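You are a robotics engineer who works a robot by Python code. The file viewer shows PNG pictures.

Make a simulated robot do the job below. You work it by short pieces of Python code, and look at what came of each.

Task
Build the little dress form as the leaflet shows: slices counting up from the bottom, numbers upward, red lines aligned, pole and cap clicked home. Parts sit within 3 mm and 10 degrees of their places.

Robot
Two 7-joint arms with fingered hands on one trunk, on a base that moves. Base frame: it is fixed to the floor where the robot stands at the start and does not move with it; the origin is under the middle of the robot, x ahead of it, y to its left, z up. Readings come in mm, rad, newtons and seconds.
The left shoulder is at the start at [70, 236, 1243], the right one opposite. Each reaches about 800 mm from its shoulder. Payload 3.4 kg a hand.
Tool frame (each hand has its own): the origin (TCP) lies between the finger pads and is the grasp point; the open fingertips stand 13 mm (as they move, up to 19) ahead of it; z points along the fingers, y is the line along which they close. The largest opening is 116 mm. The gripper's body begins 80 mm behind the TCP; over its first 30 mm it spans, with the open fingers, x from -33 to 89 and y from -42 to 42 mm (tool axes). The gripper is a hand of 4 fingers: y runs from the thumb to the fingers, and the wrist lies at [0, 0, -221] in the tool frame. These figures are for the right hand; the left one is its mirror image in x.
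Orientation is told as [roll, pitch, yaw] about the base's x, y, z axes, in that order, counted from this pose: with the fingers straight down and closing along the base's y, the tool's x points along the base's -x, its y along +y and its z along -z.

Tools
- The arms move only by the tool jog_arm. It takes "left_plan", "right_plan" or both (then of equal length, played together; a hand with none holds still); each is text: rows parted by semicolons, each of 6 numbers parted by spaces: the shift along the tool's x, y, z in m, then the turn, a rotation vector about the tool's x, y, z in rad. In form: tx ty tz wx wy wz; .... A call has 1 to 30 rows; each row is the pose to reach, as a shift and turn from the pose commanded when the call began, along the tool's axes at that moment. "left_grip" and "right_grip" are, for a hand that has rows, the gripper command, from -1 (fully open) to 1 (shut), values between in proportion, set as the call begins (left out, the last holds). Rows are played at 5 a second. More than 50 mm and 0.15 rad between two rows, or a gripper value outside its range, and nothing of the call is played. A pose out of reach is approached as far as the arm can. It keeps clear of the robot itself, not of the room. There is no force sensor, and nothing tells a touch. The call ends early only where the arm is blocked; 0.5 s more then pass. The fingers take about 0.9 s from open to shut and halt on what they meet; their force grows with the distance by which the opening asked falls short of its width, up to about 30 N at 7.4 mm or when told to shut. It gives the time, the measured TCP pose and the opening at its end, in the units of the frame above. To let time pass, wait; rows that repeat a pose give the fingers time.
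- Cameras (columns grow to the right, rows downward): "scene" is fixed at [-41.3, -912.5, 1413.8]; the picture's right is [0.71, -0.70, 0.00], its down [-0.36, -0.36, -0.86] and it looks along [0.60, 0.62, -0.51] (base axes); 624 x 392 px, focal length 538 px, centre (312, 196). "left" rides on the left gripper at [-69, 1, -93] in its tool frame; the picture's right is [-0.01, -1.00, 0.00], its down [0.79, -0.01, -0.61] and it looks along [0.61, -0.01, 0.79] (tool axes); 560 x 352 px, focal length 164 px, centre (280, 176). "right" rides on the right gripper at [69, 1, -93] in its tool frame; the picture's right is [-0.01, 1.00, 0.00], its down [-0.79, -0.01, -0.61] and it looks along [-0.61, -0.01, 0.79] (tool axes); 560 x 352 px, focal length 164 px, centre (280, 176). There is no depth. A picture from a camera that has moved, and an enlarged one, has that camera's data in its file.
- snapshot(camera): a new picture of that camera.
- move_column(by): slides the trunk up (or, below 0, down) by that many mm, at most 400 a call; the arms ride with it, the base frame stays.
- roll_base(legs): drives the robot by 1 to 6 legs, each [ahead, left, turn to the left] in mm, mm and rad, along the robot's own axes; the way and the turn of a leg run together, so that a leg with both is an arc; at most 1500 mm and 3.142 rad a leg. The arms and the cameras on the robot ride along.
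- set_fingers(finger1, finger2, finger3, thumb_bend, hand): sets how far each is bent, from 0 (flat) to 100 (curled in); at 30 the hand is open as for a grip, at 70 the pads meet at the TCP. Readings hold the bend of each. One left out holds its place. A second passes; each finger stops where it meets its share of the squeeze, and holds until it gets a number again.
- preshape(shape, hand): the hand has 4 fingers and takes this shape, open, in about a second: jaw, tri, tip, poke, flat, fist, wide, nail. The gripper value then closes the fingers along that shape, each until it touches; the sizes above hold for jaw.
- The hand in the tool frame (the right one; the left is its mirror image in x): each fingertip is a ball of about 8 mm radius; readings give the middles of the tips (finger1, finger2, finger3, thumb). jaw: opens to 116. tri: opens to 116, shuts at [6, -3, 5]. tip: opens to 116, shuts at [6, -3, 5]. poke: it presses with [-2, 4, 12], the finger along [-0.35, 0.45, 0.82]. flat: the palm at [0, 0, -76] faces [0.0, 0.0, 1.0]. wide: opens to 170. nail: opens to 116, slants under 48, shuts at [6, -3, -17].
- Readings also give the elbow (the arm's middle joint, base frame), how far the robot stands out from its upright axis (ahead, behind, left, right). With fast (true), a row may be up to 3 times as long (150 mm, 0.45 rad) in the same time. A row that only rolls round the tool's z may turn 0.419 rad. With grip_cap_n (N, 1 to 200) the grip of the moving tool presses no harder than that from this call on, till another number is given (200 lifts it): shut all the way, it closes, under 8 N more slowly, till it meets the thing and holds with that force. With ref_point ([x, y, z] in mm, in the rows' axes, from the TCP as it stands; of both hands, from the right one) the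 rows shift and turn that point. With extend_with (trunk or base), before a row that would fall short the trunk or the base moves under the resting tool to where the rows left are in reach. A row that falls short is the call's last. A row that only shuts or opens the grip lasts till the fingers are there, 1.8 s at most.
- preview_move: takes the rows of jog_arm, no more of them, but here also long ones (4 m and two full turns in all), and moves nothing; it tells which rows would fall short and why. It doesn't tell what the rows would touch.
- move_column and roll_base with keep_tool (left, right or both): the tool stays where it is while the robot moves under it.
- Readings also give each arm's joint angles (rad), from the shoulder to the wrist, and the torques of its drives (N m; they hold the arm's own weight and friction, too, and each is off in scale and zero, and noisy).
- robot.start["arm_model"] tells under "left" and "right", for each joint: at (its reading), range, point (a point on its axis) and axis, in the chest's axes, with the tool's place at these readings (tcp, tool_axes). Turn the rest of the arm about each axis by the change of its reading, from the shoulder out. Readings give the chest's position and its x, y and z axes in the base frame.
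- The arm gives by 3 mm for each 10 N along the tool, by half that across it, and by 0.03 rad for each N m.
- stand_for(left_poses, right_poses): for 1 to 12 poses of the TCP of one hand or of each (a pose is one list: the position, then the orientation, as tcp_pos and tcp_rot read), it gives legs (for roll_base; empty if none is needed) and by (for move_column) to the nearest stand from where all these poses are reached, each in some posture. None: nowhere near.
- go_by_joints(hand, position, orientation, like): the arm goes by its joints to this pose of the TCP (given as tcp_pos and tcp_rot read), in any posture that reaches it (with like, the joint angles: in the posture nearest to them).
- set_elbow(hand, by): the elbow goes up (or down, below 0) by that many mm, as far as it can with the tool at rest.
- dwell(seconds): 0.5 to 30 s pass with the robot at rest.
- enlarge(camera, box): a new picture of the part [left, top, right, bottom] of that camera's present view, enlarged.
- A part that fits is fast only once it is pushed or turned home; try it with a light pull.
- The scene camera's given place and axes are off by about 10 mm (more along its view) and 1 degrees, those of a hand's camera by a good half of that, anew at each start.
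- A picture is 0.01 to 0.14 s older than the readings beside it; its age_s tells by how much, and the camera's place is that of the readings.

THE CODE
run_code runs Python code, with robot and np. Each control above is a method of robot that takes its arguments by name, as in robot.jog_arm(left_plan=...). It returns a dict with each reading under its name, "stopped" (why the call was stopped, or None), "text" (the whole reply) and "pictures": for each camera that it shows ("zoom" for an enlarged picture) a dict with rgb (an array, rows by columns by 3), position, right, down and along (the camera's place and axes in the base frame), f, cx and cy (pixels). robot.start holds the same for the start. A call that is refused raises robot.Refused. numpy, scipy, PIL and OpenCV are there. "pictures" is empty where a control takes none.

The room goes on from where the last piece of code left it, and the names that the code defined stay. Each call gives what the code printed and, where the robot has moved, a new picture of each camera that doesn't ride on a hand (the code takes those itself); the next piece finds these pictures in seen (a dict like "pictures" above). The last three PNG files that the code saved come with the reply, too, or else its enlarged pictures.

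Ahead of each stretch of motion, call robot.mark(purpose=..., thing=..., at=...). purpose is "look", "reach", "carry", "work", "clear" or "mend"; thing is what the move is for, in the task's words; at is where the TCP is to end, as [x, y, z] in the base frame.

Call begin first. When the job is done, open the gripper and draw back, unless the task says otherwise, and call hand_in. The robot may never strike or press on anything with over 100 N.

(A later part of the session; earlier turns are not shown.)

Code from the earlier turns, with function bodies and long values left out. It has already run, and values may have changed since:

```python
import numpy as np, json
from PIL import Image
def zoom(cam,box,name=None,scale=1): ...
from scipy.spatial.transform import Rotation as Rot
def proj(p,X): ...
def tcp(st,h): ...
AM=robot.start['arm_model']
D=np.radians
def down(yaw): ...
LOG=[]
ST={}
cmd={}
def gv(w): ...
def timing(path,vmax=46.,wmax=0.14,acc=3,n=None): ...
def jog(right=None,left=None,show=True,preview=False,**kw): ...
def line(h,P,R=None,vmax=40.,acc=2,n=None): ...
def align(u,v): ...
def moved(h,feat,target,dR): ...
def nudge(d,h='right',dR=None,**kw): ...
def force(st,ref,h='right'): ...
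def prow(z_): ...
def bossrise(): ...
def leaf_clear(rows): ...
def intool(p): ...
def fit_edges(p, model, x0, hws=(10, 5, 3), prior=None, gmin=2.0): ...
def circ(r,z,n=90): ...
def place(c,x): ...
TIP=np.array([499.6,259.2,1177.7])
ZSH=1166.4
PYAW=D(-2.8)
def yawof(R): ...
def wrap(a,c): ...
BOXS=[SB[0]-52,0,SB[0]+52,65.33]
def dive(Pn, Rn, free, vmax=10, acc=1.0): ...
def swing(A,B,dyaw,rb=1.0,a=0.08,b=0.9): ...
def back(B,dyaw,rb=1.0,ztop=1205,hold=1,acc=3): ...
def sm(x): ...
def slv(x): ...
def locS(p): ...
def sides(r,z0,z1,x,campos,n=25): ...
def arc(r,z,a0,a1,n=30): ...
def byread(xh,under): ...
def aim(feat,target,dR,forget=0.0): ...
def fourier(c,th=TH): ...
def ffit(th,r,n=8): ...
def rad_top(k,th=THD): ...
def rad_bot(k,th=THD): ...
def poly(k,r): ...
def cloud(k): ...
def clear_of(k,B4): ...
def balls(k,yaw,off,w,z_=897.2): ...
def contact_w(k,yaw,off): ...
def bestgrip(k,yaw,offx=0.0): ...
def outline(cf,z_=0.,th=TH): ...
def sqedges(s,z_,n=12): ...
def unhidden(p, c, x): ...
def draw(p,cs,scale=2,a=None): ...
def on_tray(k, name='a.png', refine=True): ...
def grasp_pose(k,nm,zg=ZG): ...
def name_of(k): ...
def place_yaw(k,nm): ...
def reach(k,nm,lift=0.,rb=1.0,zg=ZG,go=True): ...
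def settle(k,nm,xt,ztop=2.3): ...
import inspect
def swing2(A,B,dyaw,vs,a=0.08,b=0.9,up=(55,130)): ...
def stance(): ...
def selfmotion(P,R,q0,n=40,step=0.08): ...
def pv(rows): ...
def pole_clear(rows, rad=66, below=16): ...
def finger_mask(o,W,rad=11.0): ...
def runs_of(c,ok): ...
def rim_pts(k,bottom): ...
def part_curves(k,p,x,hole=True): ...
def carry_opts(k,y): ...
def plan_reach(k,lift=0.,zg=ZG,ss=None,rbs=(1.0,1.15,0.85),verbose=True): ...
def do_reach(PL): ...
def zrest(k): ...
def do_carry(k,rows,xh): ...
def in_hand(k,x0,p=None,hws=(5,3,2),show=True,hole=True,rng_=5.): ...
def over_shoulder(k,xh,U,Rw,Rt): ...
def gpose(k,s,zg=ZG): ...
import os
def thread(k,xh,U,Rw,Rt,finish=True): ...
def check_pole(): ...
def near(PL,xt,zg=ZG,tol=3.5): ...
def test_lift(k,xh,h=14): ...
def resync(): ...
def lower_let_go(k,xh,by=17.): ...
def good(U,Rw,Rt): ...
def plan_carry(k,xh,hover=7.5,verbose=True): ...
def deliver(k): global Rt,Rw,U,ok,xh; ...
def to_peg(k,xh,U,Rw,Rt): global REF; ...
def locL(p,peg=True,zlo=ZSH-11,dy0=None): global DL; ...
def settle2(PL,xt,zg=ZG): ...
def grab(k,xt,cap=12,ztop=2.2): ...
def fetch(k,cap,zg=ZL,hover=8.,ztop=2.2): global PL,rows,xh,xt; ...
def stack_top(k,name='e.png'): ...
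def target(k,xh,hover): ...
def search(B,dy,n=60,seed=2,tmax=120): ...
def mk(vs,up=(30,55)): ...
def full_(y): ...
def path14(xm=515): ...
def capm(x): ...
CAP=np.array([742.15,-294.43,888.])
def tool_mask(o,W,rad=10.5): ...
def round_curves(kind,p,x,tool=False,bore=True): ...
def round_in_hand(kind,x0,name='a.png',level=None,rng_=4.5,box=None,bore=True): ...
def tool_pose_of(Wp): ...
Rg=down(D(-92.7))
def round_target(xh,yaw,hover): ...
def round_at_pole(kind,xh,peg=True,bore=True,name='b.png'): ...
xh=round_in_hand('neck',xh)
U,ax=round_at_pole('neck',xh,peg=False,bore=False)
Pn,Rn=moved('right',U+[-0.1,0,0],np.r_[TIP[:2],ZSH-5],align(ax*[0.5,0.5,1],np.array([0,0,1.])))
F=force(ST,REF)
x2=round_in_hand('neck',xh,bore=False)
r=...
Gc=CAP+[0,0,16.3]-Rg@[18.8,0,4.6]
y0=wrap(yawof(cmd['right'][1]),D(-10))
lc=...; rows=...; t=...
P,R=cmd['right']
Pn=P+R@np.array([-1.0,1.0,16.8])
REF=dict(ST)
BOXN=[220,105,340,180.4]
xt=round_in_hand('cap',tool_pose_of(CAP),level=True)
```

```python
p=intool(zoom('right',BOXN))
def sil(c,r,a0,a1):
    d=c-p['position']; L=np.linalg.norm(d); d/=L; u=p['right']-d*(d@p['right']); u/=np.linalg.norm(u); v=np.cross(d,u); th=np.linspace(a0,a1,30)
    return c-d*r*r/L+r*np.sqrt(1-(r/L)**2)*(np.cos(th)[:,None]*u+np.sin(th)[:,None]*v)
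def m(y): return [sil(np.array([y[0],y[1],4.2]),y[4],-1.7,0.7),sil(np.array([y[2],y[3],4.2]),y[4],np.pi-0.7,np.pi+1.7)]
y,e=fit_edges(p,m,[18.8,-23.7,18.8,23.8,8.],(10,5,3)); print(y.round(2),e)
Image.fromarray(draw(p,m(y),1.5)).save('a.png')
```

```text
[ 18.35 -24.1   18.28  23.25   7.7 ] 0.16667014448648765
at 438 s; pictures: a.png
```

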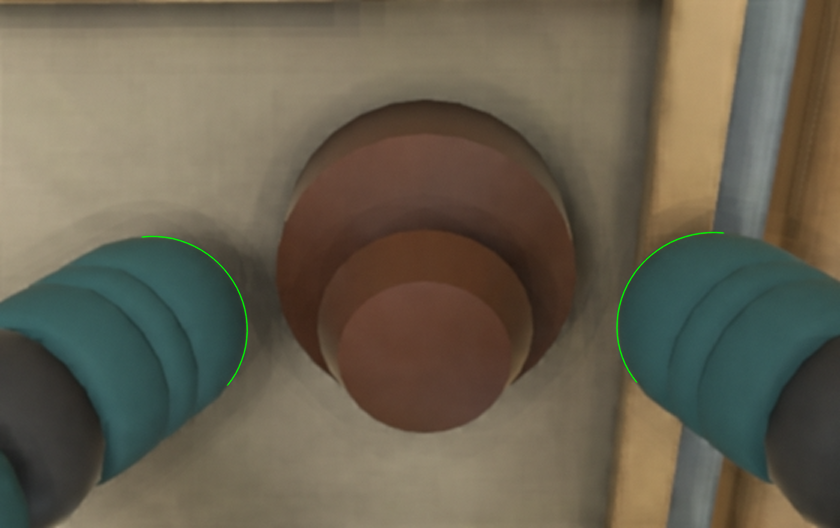

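```python
P,R=cmd['right']; jog([(P+R@np.array([0.75,-0.3,0]),R)]*2,right_grip=gv(24),show=False)
xt=round_in_hand('cap',xt,level=True,rng_=2.4)
if abs(xt[0]-18.3)<0.75:
    jog([cmd['right']]*2,right_grip=gv(9),grip_cap_n=10,show=False); print(ST['right_opening'],ST['right_fingertips'])
    xh=round_in_hand('cap',xt,'c.png',rng_=2.4)
```

```text
cap underside in tool [18.75 -0.55 20.89] axis lean deg [-0.21 -0.01] fit 0.17
16.2 [[18.6, 14.5, 4.1], [-19.3, 6.3, 0.8], [-19.6, -6.6, 0.6], [17.9, -14.6, 2.5]]
cap underside in tool [18.89 -0.54 21.29] axis lean deg [-0.22 -0.  ] fit 0.14
at 441 s; pictures: scene, a.png, c.png
```

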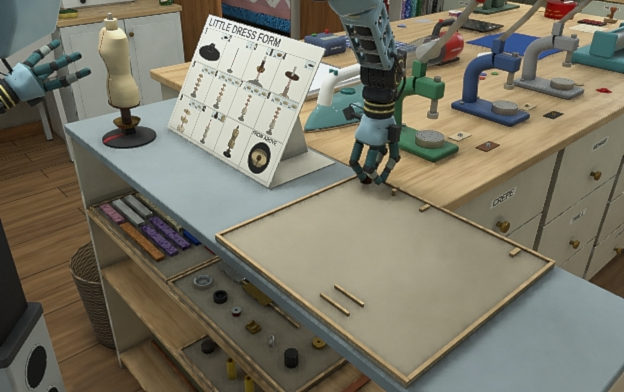

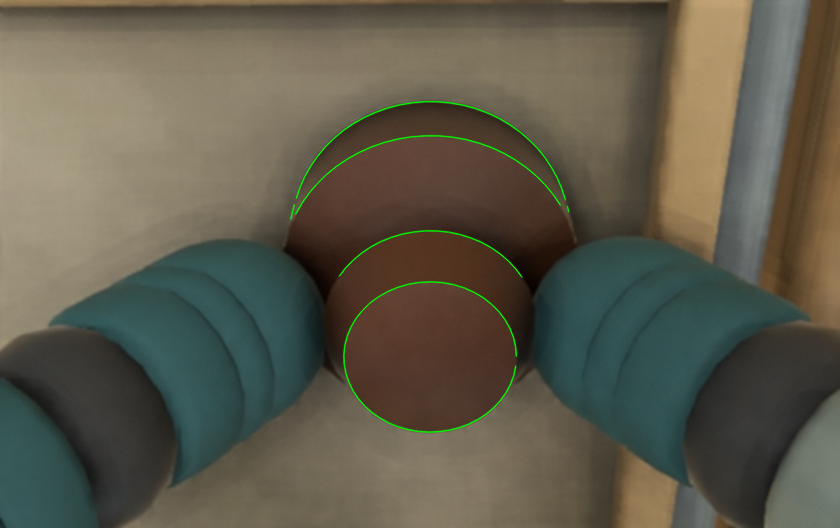

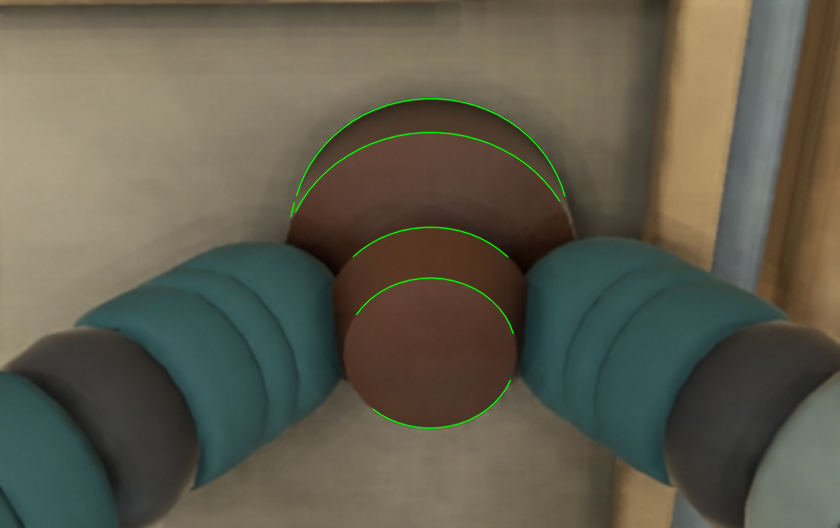

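```python
P,R=cmd['right']; REF=dict(ST); jog([(P,R),(P+R@np.array([0.5,0,2.2]),R),(P+R@np.array([0.5,0,2.2]),R)],right_grip=gv(23),show=False)
xt=round_in_hand('cap',xh-[0.5,0,2.2,0,0,0],level=True,rng_=2.4); print(force(ST,REF).round(1))
if abs(xt[0]-18.3)<0.75:
    jog([cmd['right']]*2,right_grip=gv(9),grip_cap_n=10,show=False); print(ST['right_opening'],ST['right_fingertips'],force(ST,REF).round(1))
    xh=round_in_hand('cap',xt,'c.png',rng_=2.4); os.remove('a.png'); zoom('scene',[335,152,397.4,191.2],'b.png',1.2)
```

```text
cap underside in tool [18.53  0.03 19.64] axis lean deg [-0.22  0.02] fit 0.16
[ 0.3  0.2 -1. ]
16.8 [[19.3, 16.2, 3.8], [-18.5, 6.9, 2.4], [-19.3, -7.0, 2.0], [18.1, -16.8, 4.5]] [-0.3  0.3 -1.9]
cap underside in tool [18.5  -0.13 19.97] axis lean deg [-0.14  0.2 ] fit 0.13
at 443 s; pictures: scene, c.png, b.png
```

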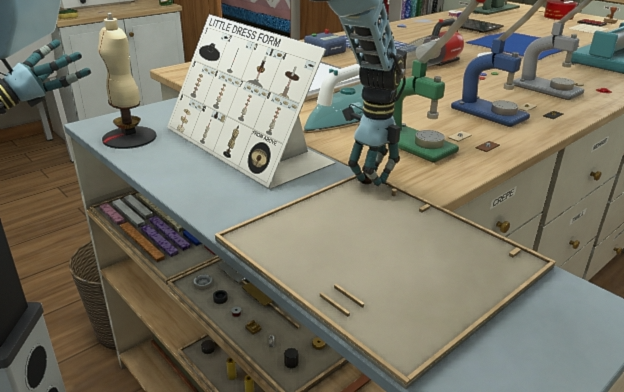

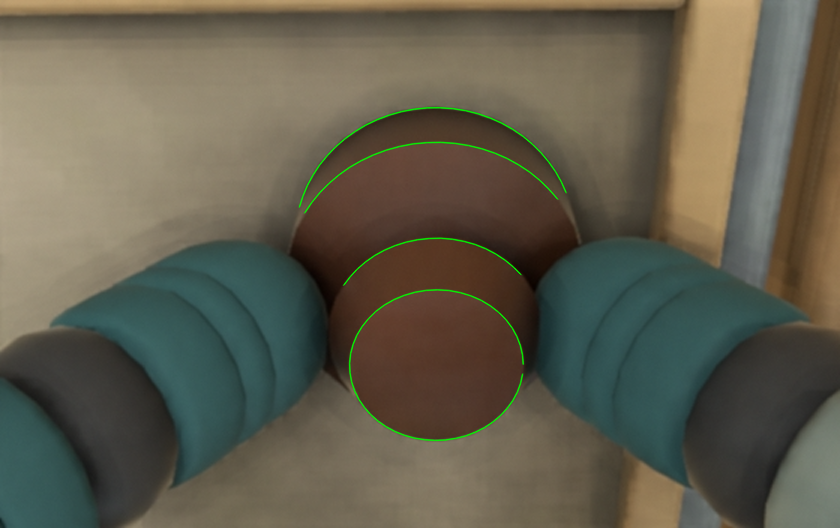

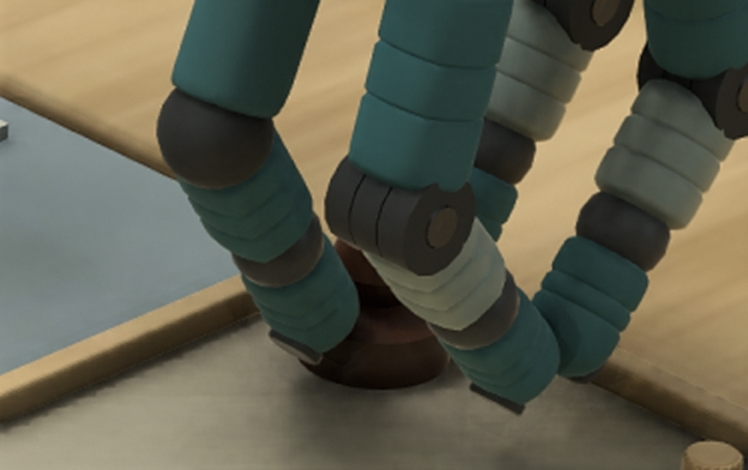

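```python
robot.mark(purpose='carry',thing='cap',at=[518.,259.,1186.])
jog(line('right',cmd['right'][0]+[0,0,11],vmax=4,acc=1),show=False); print(ST['right_opening'],ST['right_fingertips'],ST['right_tcp_pos'])
xh=round_in_hand('cap',xh,'c.png',rng_=2.4); zoom('scene',[335,152,397.4,191.2],'b.png',1.2)
```

```text
13.3 [[19.1, 14.0, 4.2], [-18.6, 6.4, 3.4], [-19.3, -7.7, 3.1], [18.1, -15.0, 4.5]] [741.8, -312.0, 916.2]
cap underside in tool [19.3  -0.78 21.68] axis lean deg [-0.69 -0.1 ] fit 0.14
at 445 s; pictures: scene, c.png, b.png
```

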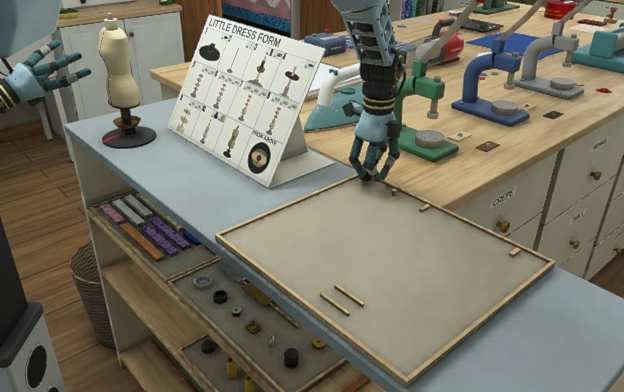

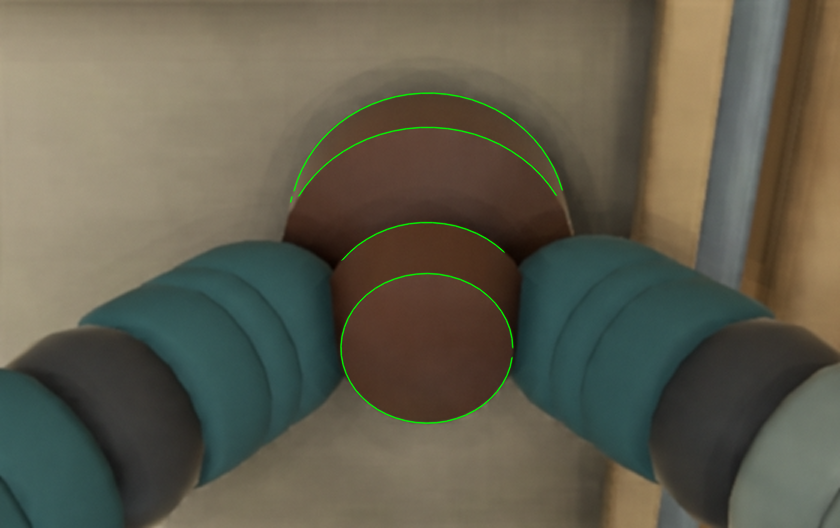

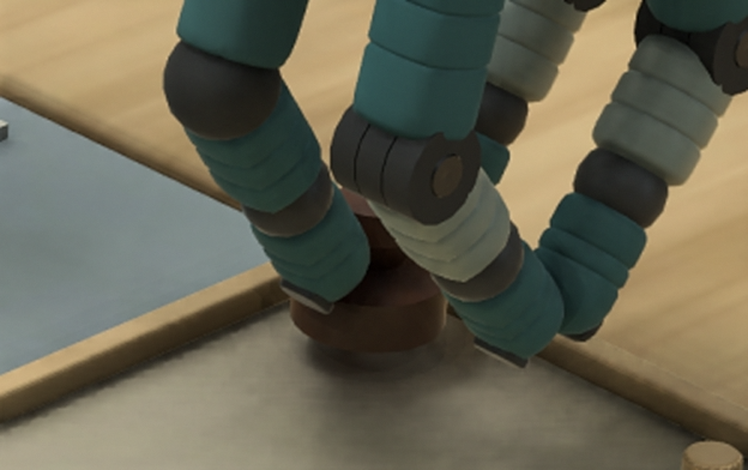

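```python
B=round_target(xh,PYAW,8.); dy=wrap(yawof(B[1])-yawof(cmd['right'][1]),0); best=None
for rb in (0.8,0.88,1.0):
    rows=timing(swing(cmd['right'],B,dy,rb),vmax=47,wmax=0.146); t=pv(rows+[(B[0]-[0,0,28],B[1])]); lc=leaf_clear(rows); pc=pole_clear([(p+R@[19,0,0],R) for p,R in rows],rad=55,below=24)
    print(rb,len(rows),round(lc),round(pc),t[:80])
    if t=='OK' and lc>28 and (best is None or lc>best[0]): best=(lc,rows)
if best:
    jog(best[1],grip_cap_n=6); print(ST['right_fingertips'])
    xh=round_in_hand('cap',xh+[1,0,0,0,0,0]); os.remove('c.png'); U,ax=round_at_pole('cap',xh)
```

```text
0.8 21 38 26 OK
0.88 21 38 26 OK
1.0 21 36 26 OK
t 450.1 stopped None chest [65.3, -123.2, 1395.2]
right [521.1, 260.6, 1204.6] [-0.3 -0.7 -2.8] open 11.2 q [ 93.   6. -89.  47.  90. -93.  -0.] elbow [468.6, -41.3, 1410.2] err [ 2.1  0.6 -1.8] [-0.25 -0.04 -0.01]
left [396.4, 267.9, 1094.6] [-179.6  -70.   175.3] open 115.8 q [  22.   32.  -63.   77. -151.  -47.  -81.] elbow [-77.1, 248.5, 1170.3] err [-2.2  0.8 -1.4] [-0.15  0.03  0.33]
[[19.1, 14.0, 4.2], [-18.2, 7.5, 3.7], [-18.8, -6.7, 3.4], [17.7, -14.2, 4.1]]
cap underside in tool [20.36 -0.2  22.08] axis lean deg [-0.55  0.47] fit 0.16
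cap underside less tip [1.27 2.5  6.63] less readings [-0.16  0.45  2.07] axis lean deg [-0.07  0.97] fit 0.0 0.26 left cam [0.04 1.06]
at 450 s; pictures: scene, a.png, b.png
```

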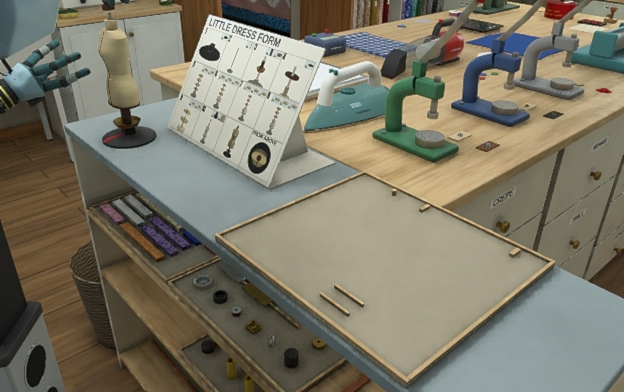

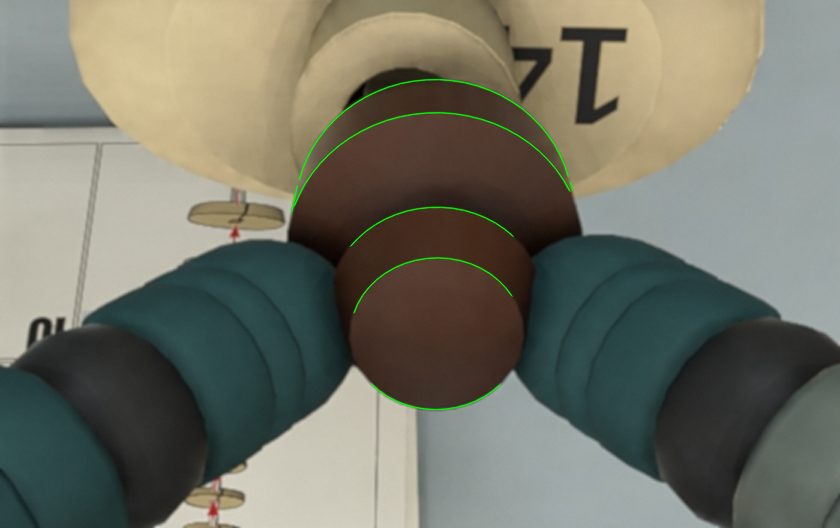

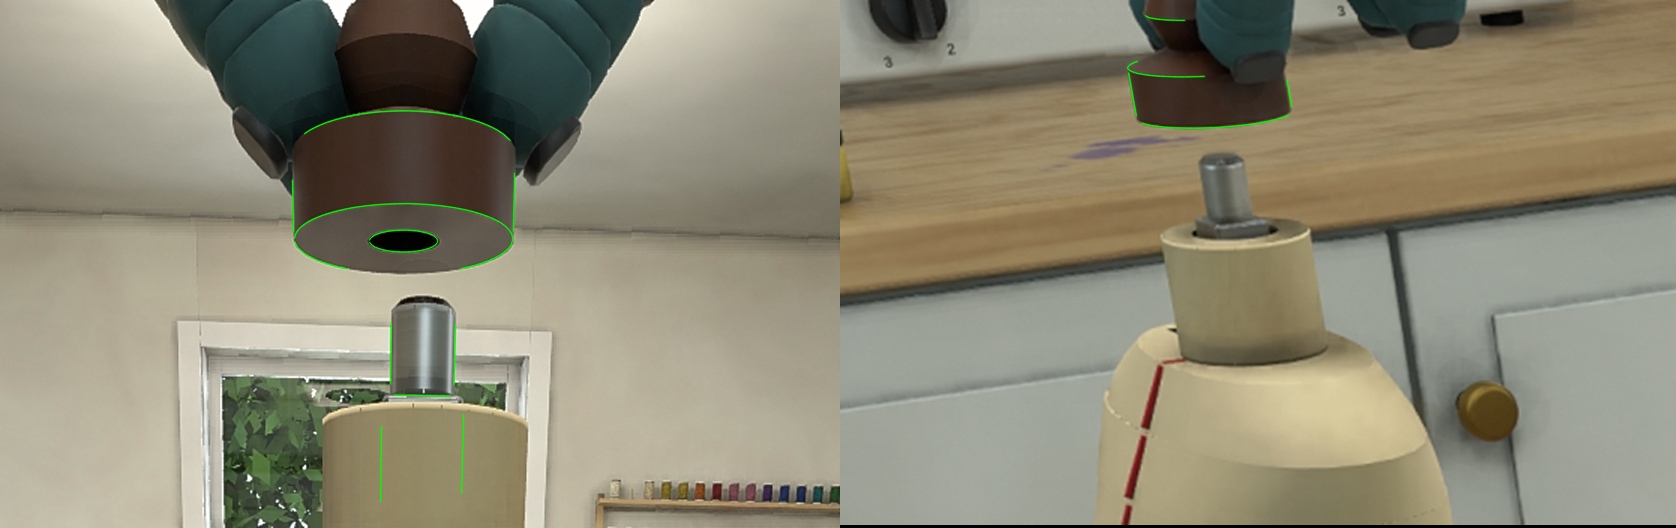

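```python
Pn,Rn=moved('right',U,np.r_[TIP[:2]+0.3*(U-TIP)[:2],TIP[2]+2.0],align(ax*[0.7,0.7,1],np.array([0,0,1.])))
jog(dive(Pn,Rn,4,vmax=3),show=False); REF=dict(ST); print(ST['right_opening'],(tcp(ST,'right')[0]-cmd['right'][0]).round(1))
xh=round_in_hand('cap',xh,rng_=2.4); U,ax=round_at_pole('cap',xh); os.remove('a.png')
```

```text
11.2 [ 0.9  0.9 -0.5]
cap underside in tool [20.38 -0.21 22.07] axis lean deg [-0.55  0.5 ] fit 0.15
cap underside less tip [-1.68 -0.31  2.76] less readings [-0.99 -0.94  1.57] axis lean deg [-0.25 -0.07] fit 0.0 0.33 left cam [0.26 0.35]
at 451 s; pictures: scene, b.png
```

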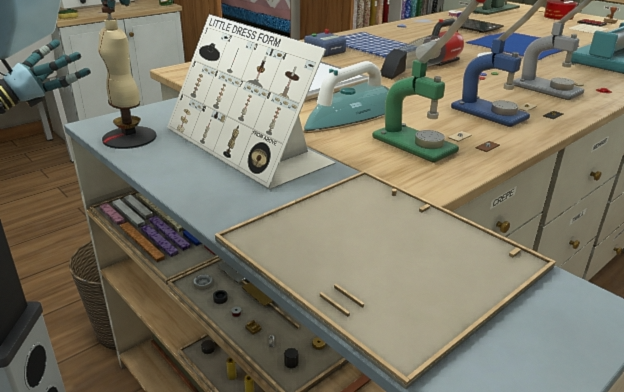

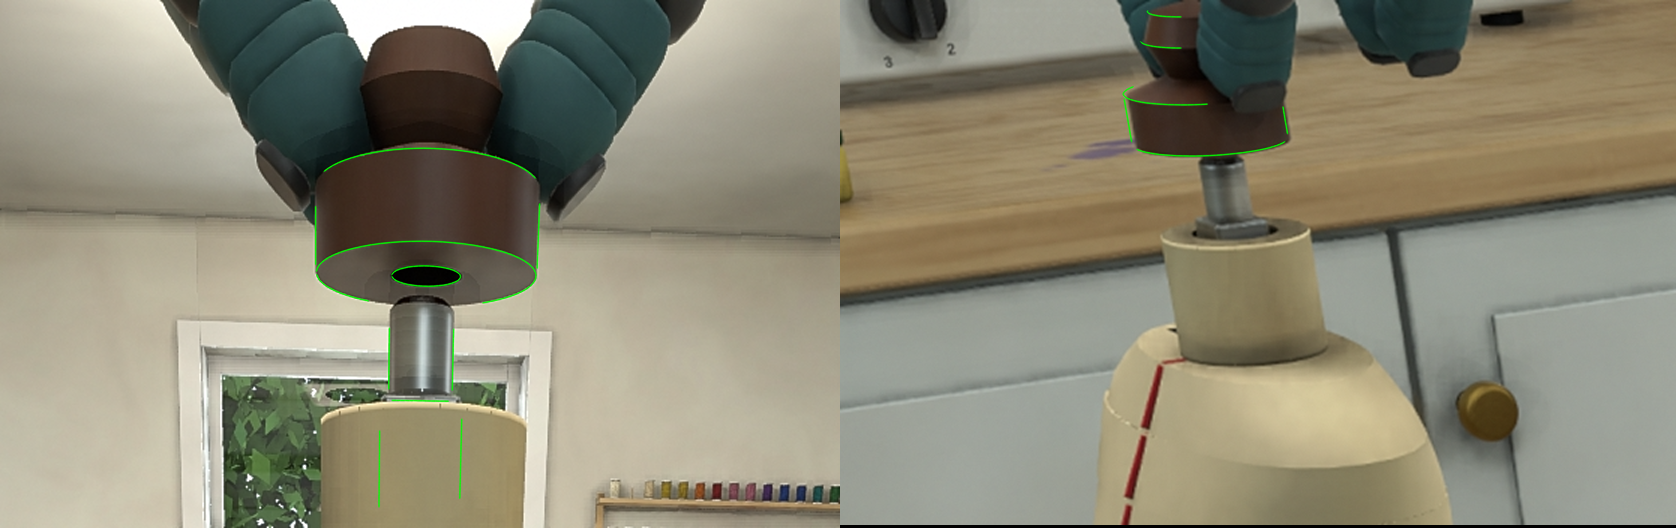

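```python
P,R=cmd['right']; jog([(P+[0.8,0.15,-0.4],R),(P+[1.45,0.3,-0.9],R)],show=False); REF=dict(ST); print((tcp(ST,'right')[0]-cmd['right'][0]).round(1))
U,ax=round_at_pole('cap',xh)
```

```text
[ 0.2 -1.4 -1.2]
cap underside less tip [-0.17 -0.82  1.14] less readings [-0.18  0.55  1.55] axis lean deg [-0.29 -0.05] fit 0.0 0.4 left cam [0.11 0.32]
at 452 s; pictures: scene, b.png
```

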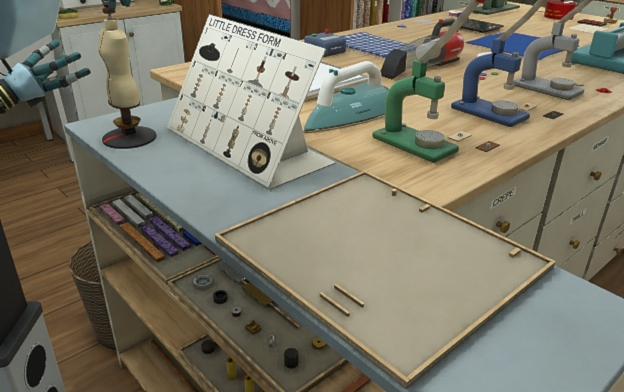

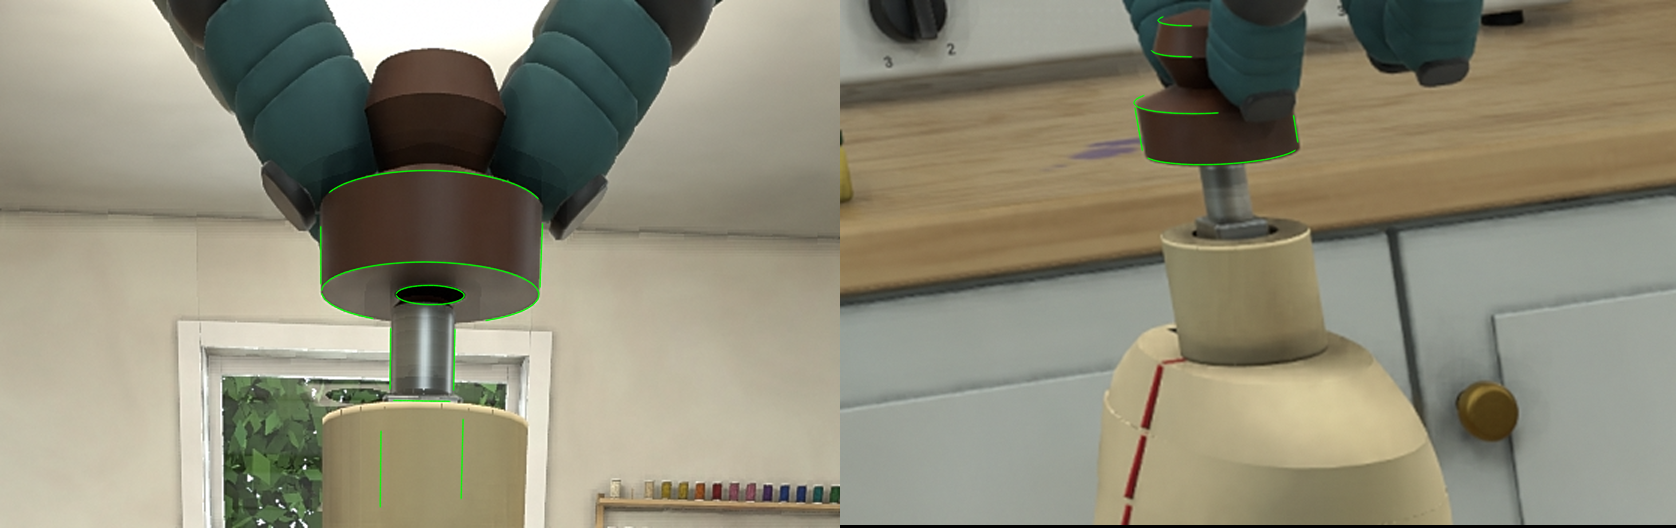

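```python
P,R=cmd['right']; r=jog([(P+[0.1,0.6,-0.5],R),(P+[0.15,0.7,-2],R),(P+[0.15,0.7,-4],R),(P+[0.15,0.7,-6],R)],show=False); print(r['stopped'],force(ST,REF).round(1),(tcp(ST,'right')[0]-cmd['right'][0]).round(1),ST['right_opening'])
x2=round_in_hand('cap',xh,rng_=2.4); zoom('left',[250,62,320,106],'b.png',1.5)
```

```text
None [-0.   0.2 -0.9] [ 0.   0.2 -0.9] 11.2
cap underside in tool [19.89 -0.18 22.16] axis lean deg [1.03 0.41] fit 0.17
at 453 s; pictures: scene, a.png, b.png
```

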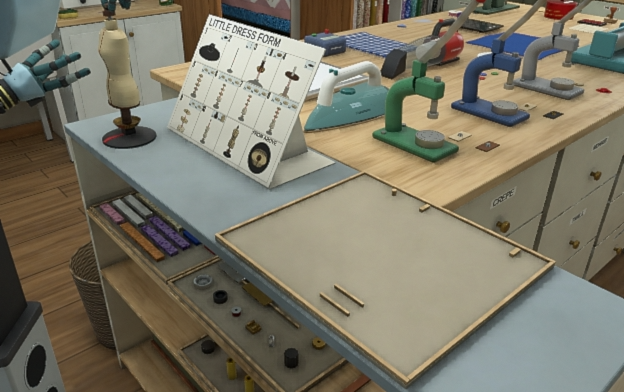

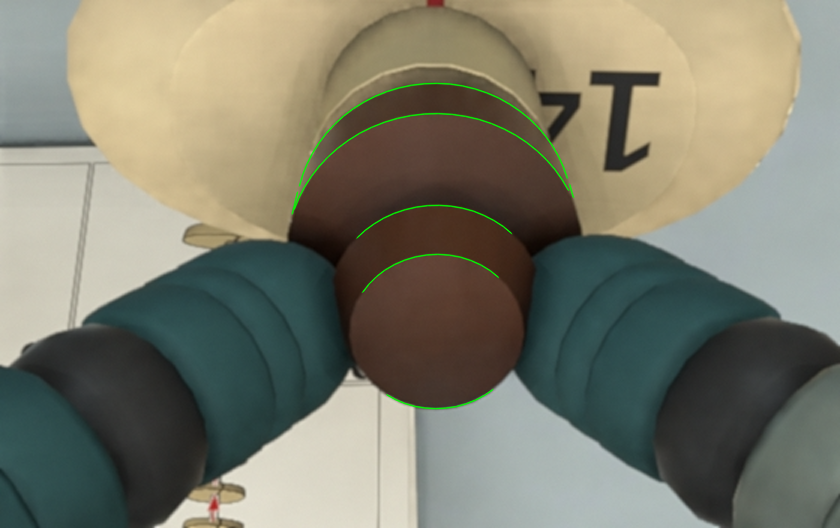

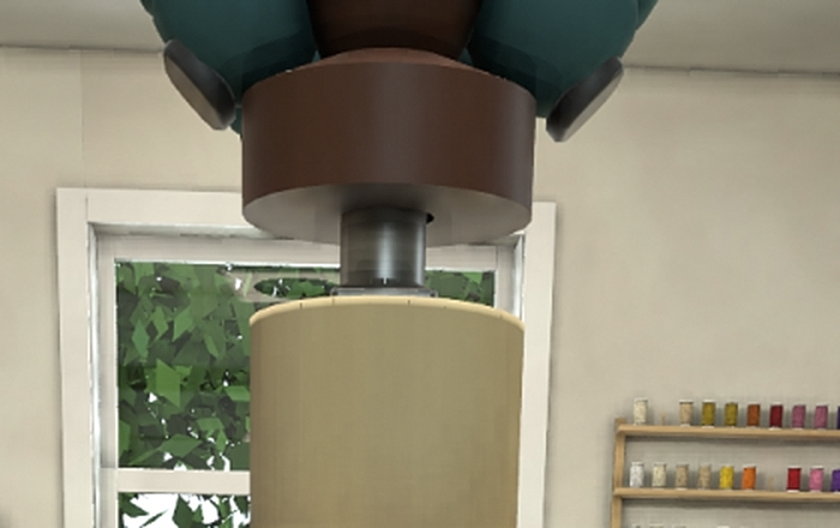

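```python
def cap_scene(name=None,z0=ZSH):
    sp=locS(zoom('scene',[BOXS[0]+30,0,BOXS[0]+80,31.4])); x0=np.r_[TIP[:2],z0,0,0,0]; a=np.arctan2(*(sp['position'][:2]-TIP[:2])[::-1])
    cs=[]
    for cv in [arc(13.45,0.2,a-1.3,a+1.3,50),arc(13.5,9.1,a-1.9,a+1.9,50),arc(9,18.1,a-1.5,a+1.5),circ(7,23.1,40)]+sides(13.5,0.8,8.3,x0,sp['position'],12):
        W=place(cv,x0); uv=proj(sp,W); cs+=runs_of(cv,finger_mask(sp['position'],W,10.)&(uv[:,1]>6))
    v=TIP-sp['position']; lat=np.array([v[1],-v[0],0]); lat/=np.linalg.norm(lat)
    y,e=fit_edges(sp,lambda y:[c+x0[:3]+lat*y[0]+[0,0,y[1]] for c in cs],[0,0],(10,5,3),gmin=0.6)
    if name: Image.fromarray(draw(sp,[c+x0[:3]+lat*y[0]+[0,0,y[1]] for c in cs],1.3)).save(name)
    print('cap: sideways',y[0].round(2),'underside less shoulder',(z0+y[1]-ZSH).round(2),'fit',round(e,2)); return y
robot.mark(purpose='work',thing='cap',at=[519.,259.,1186.])
P,R=cmd['right']; r=jog(line('right',P-[0,0,13],vmax=3.5,acc=1),grip_cap_n=16,show=False); print(r['stopped'],force(ST,REF).round(1),(tcp(ST,'right')[0]-cmd['right'][0]).round(1),ST['right_opening'])
x2=round_in_hand('cap',xh,rng_=2.4); os.remove('a.png'); cap_scene('c.png'); zoom('left',[250,62,320,106],'b.png',1.5)
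```

```text
None [ -0.1   0.1 -11.7] [-0.8  0.9  5.5] 11.7
cap underside in tool [20.09 -0.56 20.97] axis lean deg [-0.58  0.52] fit 0.18
cap: sideways -0.3 underside less shoulder 1.15 fit 0.43
at 455 s; pictures: scene, c.png, b.png
```

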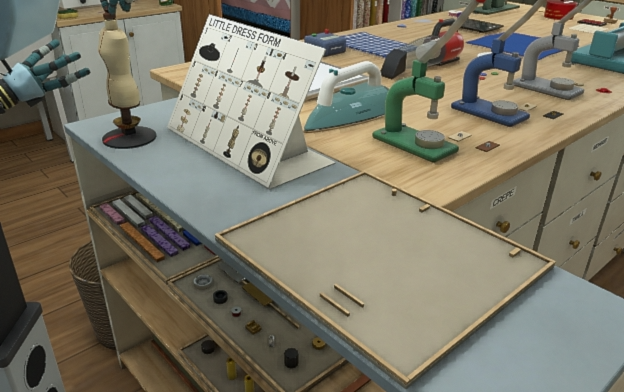

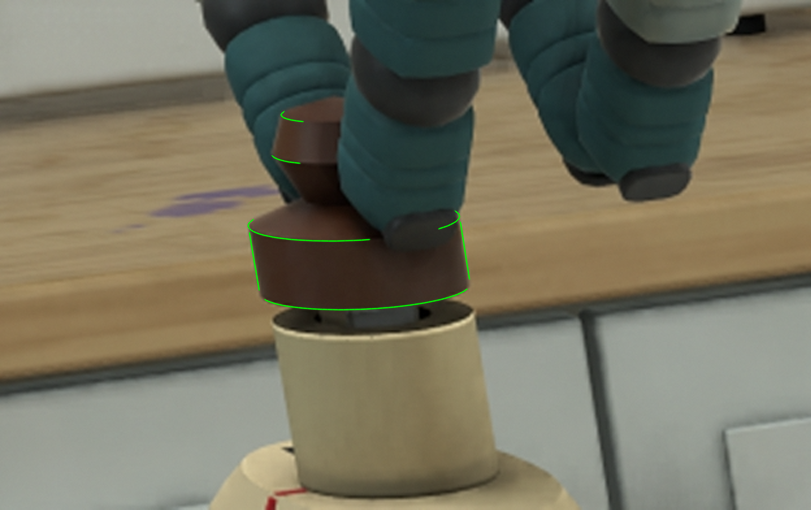

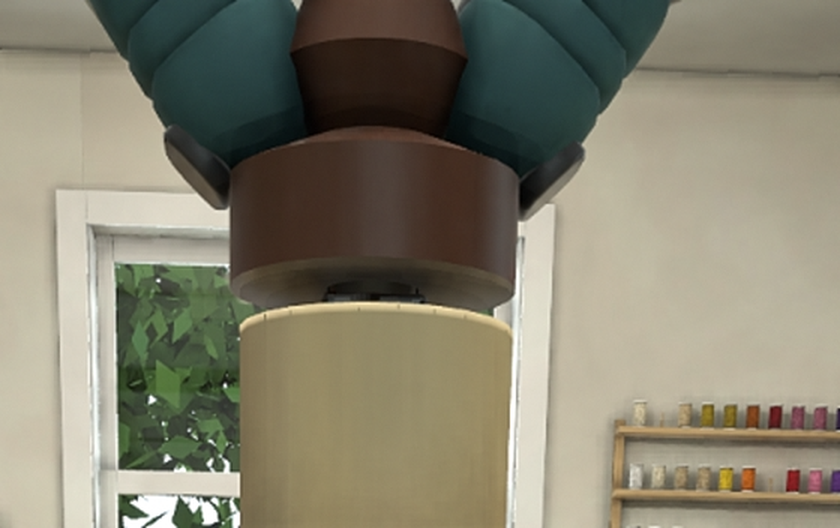

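```python
P,R=cmd['right']; r=jog(line('right',P-[0,0,7.5],vmax=2.5,acc=1),grip_cap_n=22,show=False); print(r['stopped'],force(ST,REF).round(1),(tcp(ST,'right')[0]-cmd['right'][0]).round(1),ST['right_opening'])
x2=round_in_hand('cap',x2,rng_=2.4); os.remove('a.png'); cap_scene('c.png'); zoom('left',[250,62,320,106],'b.png',1.5)
```

```text
None [ -0.6  -0.1 -22.7] [-1.   0.4 12.7] 12.2
cap underside in tool [20.03 -0.35 20.75] axis lean deg [-0.42  0.72] fit 0.19
cap: sideways -0.31 underside less shoulder 1.1 fit 0.44
at 456 s; pictures: scene, c.png, b.png
```

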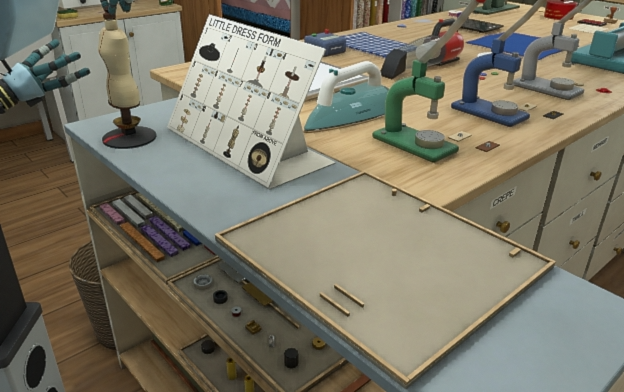

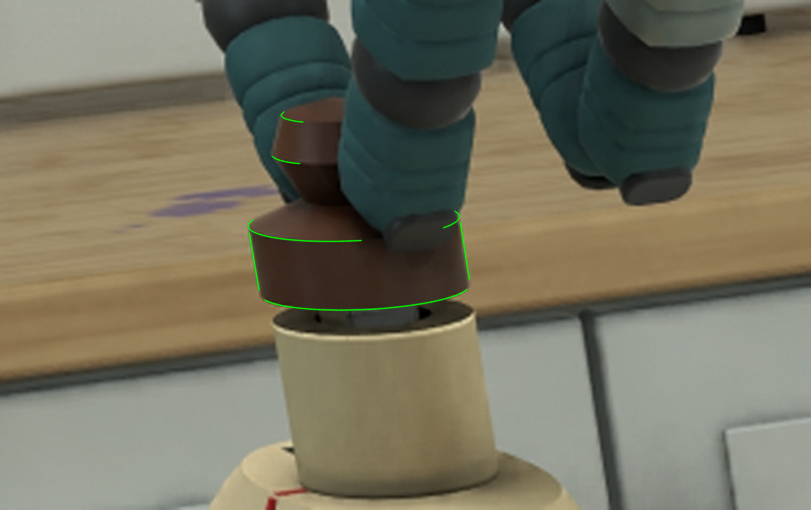

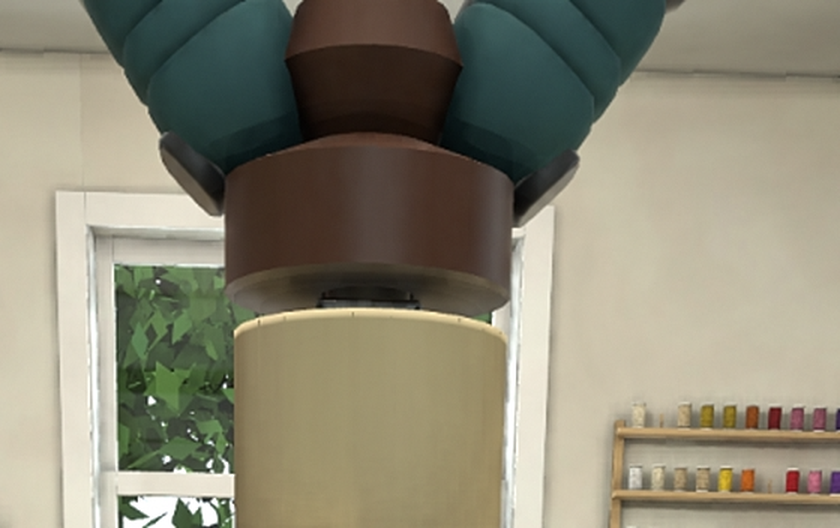

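```python
for s,c in LOG:
    if s.get('clock',0)<66 and 'right' in c:
        print(s['clock'],s['right_tcp_pos'],(np.array(s['right_tcp_pos'])-c['right'][0]).round(1),s['right_opening'],(s['stopped'] or '')[:30])
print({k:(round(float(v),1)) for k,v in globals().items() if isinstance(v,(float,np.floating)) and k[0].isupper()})
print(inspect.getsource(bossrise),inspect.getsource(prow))
```

```text
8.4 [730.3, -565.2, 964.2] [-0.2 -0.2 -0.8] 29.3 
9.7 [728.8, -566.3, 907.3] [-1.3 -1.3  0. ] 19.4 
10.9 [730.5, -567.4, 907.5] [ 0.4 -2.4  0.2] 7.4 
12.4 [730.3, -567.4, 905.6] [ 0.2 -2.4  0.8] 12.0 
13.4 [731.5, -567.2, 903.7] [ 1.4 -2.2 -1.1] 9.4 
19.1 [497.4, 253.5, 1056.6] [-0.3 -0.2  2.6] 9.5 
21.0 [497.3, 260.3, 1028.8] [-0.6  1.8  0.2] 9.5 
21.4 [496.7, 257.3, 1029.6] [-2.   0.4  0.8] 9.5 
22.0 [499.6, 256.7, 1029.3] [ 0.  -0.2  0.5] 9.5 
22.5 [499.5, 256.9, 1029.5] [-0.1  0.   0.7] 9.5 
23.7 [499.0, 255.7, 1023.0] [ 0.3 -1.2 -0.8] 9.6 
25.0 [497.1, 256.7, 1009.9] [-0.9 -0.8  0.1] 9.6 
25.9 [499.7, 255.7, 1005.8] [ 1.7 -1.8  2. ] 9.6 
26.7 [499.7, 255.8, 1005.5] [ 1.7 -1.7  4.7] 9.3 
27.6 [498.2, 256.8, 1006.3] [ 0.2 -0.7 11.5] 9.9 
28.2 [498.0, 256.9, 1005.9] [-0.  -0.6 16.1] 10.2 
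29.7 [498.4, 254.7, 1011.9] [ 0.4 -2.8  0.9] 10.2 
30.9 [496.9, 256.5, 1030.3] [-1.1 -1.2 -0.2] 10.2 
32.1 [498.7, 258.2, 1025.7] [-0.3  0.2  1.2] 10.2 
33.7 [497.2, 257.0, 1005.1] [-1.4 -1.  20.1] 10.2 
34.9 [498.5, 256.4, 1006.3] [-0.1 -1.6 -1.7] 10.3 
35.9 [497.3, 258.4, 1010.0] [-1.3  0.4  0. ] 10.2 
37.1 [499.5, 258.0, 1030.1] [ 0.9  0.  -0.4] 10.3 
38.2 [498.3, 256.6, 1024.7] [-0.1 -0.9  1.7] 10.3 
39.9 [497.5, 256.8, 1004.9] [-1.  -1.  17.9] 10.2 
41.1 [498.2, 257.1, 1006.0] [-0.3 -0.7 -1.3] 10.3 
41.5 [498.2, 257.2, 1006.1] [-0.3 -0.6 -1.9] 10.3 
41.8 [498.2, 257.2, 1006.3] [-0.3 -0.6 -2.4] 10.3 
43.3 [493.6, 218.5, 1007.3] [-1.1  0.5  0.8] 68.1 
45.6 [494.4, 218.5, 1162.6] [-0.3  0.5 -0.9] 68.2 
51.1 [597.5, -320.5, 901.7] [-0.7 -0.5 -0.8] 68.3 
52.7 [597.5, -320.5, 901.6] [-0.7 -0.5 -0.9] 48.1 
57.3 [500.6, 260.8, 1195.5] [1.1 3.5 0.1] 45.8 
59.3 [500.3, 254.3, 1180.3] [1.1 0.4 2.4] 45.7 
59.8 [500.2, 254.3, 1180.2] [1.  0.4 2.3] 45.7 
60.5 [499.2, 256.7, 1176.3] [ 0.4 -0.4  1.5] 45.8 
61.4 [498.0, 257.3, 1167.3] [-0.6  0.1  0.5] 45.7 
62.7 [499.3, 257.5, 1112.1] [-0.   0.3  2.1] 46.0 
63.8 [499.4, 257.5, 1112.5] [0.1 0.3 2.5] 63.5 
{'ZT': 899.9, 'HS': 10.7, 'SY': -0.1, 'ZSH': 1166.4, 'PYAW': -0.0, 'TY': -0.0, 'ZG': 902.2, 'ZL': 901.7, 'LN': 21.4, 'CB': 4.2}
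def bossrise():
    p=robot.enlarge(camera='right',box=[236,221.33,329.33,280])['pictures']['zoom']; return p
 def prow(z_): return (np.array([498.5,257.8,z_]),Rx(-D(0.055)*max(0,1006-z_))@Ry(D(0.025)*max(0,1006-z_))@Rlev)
at 456 s; pictures: none, as the robot has not moved
```

```python
P,R=cmd['right']; r=jog(line('right',P-[0,0,5.5],vmax=2.5,acc=1),show=False); e=tcp(ST,'right')[0]-cmd['right'][0]; print(r['stopped'],force(ST,REF).round(1),e.round(1),ST['right_opening'])
y1=cap_scene()
if not r['stopped']:
    P,R=cmd['right']; r=jog(line('right',P+[0,0,e[2]-0.5],vmax=5,acc=1.5),grip_cap_n=3,show=False); print(r['stopped'],force(ST,REF).round(1),(tcp(ST,'right')[0]-cmd['right'][0]).round(1),ST['right_opening'],ST['right_fingertips'])
    x2=round_in_hand('cap',x2,rng_=2.4); os.remove('a.png'); y2=cap_scene('c.png'); zoom('left',[250,62,320,106],'b.png',1.5)
```

```text
None [ -1.8  -1.2 -34.4] [-1.4 -1.5 17. ] 13.7
cap: sideways -0.4 underside less shoulder 1.09 fit 0.43
None [ 0.2 -0.9 -4.4] [ 0.7 -1.3  2.2] 11.9 [[19.7, 13.2, 2.3], [-19.4, 7.3, 3.1], [-18.7, -7.1, 2.6], [18.0, -13.1, 3.4]]
cap underside in tool [20.08 -0.08 21.01] axis lean deg [-0.76  0.31] fit 0.2
cap: sideways -0.05 underside less shoulder 1.13 fit 0.38
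at 459 s; pictures: scene, c.png, b.png
```

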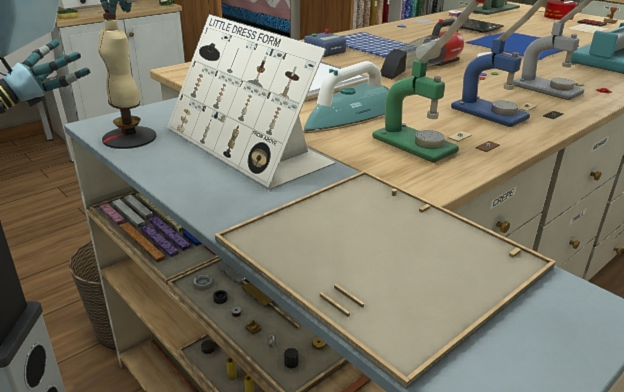

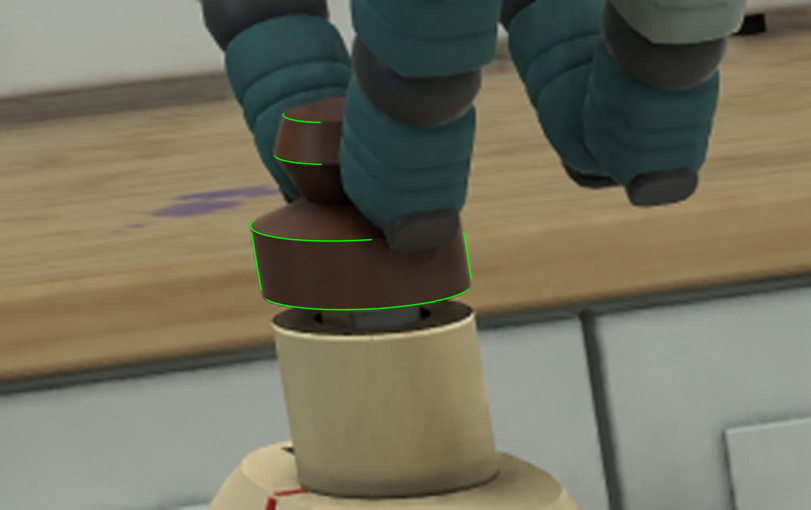

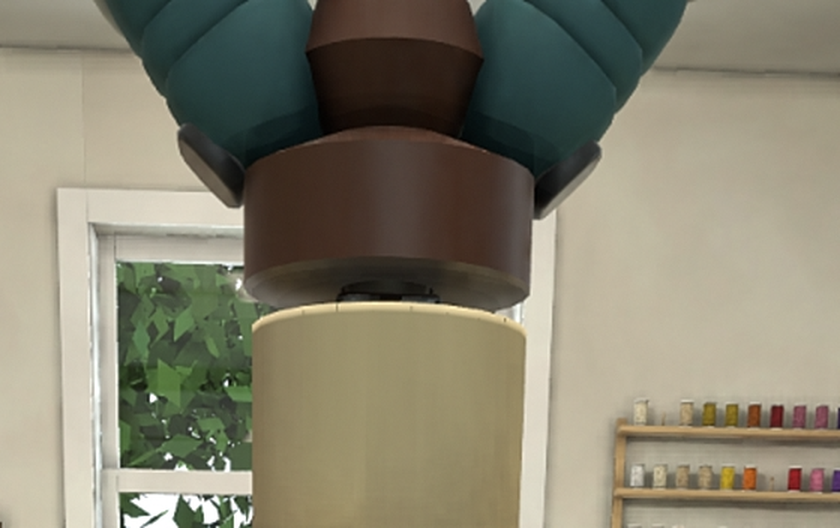

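```python
for step in (2.4,0.8,0.7,0.6,0.6):
    r=nudge([0,0,step],show=False); F=force(ST,REF); y=cap_scene('c.png'); x3=round_in_hand('cap',x2,rng_=1.8); print('step',step,'force',F.round(1),'err',(tcp(ST,'right')[0]-cmd['right'][0]).round(1))
    if F[2]>1.9 or y[1]>1.6: break
os.remove('a.png'); zoom('left',[250,62,320,106],'b.png',1.5)
```

```text
cap: sideways 0.06 underside less shoulder 1.16 fit 0.38
cap underside in tool [20.16 -0.23 21.28] axis lean deg [-0.88  0.27] fit 0.2
step 2.4 force [ 1.  -0.5 -0. ] err [ 1.1 -0.9  0.2]
cap: sideways 0.09 underside less shoulder 1.16 fit 0.33
cap underside in tool [20.29 -0.44 21.59] axis lean deg [-0.92  0.13] fit 0.17
step 0.8 force [ 1.  -1.   0.9] err [ 0.3 -0.1 -0.7]
cap: sideways -0.02 underside less shoulder 1.15 fit 0.38
cap underside in tool [20.9  -0.32 22.65] axis lean deg [-0.9   0.16] fit 0.16
step 0.7 force [ 0.1 -0.7  1.4] err [ 1.3 -0.2  0.6]
cap: sideways -0.07 underside less shoulder 1.15 fit 0.37
cap underside in tool [20.98 -0.29 23.11] axis lean deg [-0.9   0.18] fit 0.2
step 0.6 force [-0.3 -0.5  1.2] err [ 1.2 -0.2  0.2]
cap: sideways -0.06 underside less shoulder 1.15 fit 0.37
cap underside in tool [21.06 -0.28 23.36] axis lean deg [-0.9   0.19] fit 0.21
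step 0.6 force [-0.  -0.3  0.7] err [ 1.3 -0.2 -0.2]
at 461 s; pictures: scene, c.png, b.png
```

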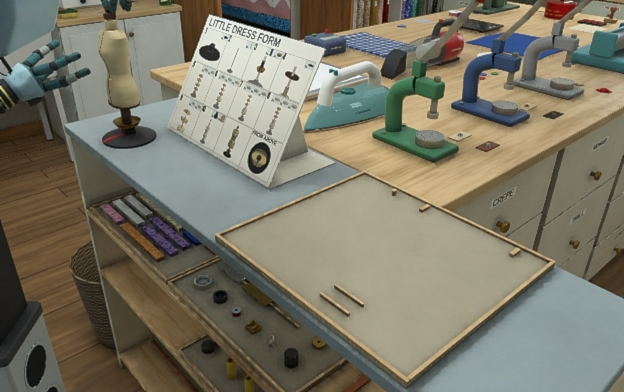

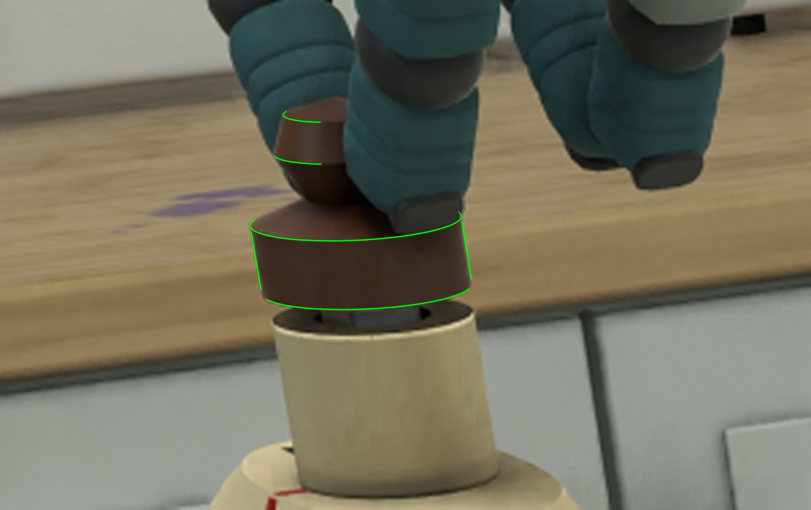

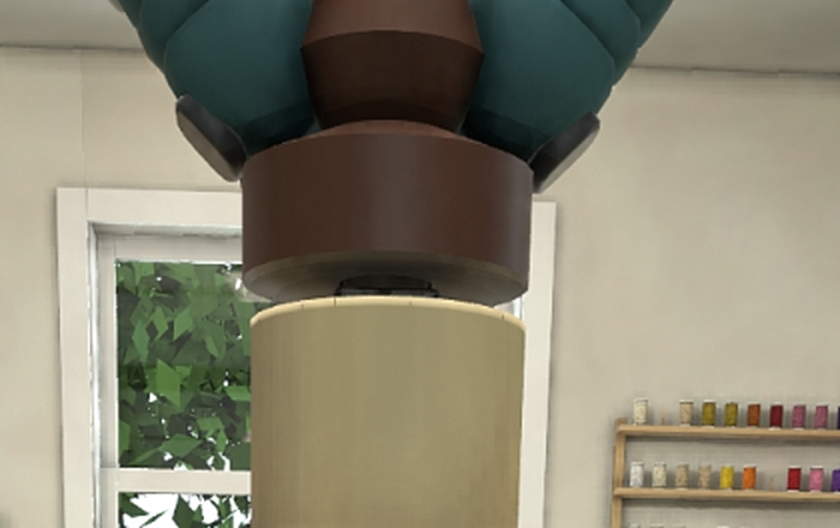

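```python
def regress(s):
    q=np.array(s['right_joint angles']); m=AM['right']; R=np.eye(3); t=np.zeros(3); O=[];A_=[];Rs=[]
    for i in range(7):
        a=np.array(m['axis'][i],float);a/=np.linalg.norm(a); p=np.array(m['point'][i],float); O.append((R@p+t)/1000); A_.append(R@a)
        Ri=Rot.from_rotvec(a*(q[i]-m['at'][i])).as_matrix(); t=t+R@(p-Ri@p); R=R@Ri; Rs.append(R.copy())
    P=(R@np.array(m['tcp'])+t)/1000; z=np.array([0,0,1.]); rows_=[]
    for j in range(5):
        c=np.cross(z,A_[j]); rows_.append((np.concatenate([np.r_[c@(O[i]-O[j]),c@Rs[i]*0.1] for i in range(j,7)]+[[1.]]),c@(P-O[j])))
    return rows_
S=[s for s,c in LOG if 'right_joint torques' in s]; ck=np.array([s['clock'] for s in S])
air=((ck>19)&(ck<23.8))|np.isin(ck,[30.9,32.1,37.1,38.2]); skip=((ck>9)&(ck<42)&~air)|(ck>453)|((ck>186)&(ck<188))
RG=[regress(s) for s in S]
for j in range(4):
    X=np.array([np.r_[r_[j][0],r_[j][1]*a] for r_,a in zip(RG,air)])[~skip]; t=np.array([s['right_joint torques'][j] for s in S])[~skip]
    lam=np.r_[np.full(X.shape[1]-1,0.004),1e-6]; Xa=np.vstack([X,np.diag(lam)]); w=np.linalg.lstsq(Xa,np.r_[t,np.zeros(len(lam))],rcond=None)[0]; sd=(X@w-t).std()
    print('joint',j+1,'pole weight N',w[-1].round(2),'+-',(sd*np.sqrt(np.linalg.inv(Xa.T@Xa)[-1,-1])).round(2),'rms',sd.round(2))
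```

```text
joint 1 pole weight N 1.49 +- 0.57 rms 0.38
joint 2 pole weight N -1.31 +- 9.94 rms 0.44
joint 3 pole weight N 0.4 +- 0.39 rms 0.25
joint 4 pole weight N -2.5 +- 2.04 rms 0.3
at 461 s; pictures: none, as the robot has not moved
```

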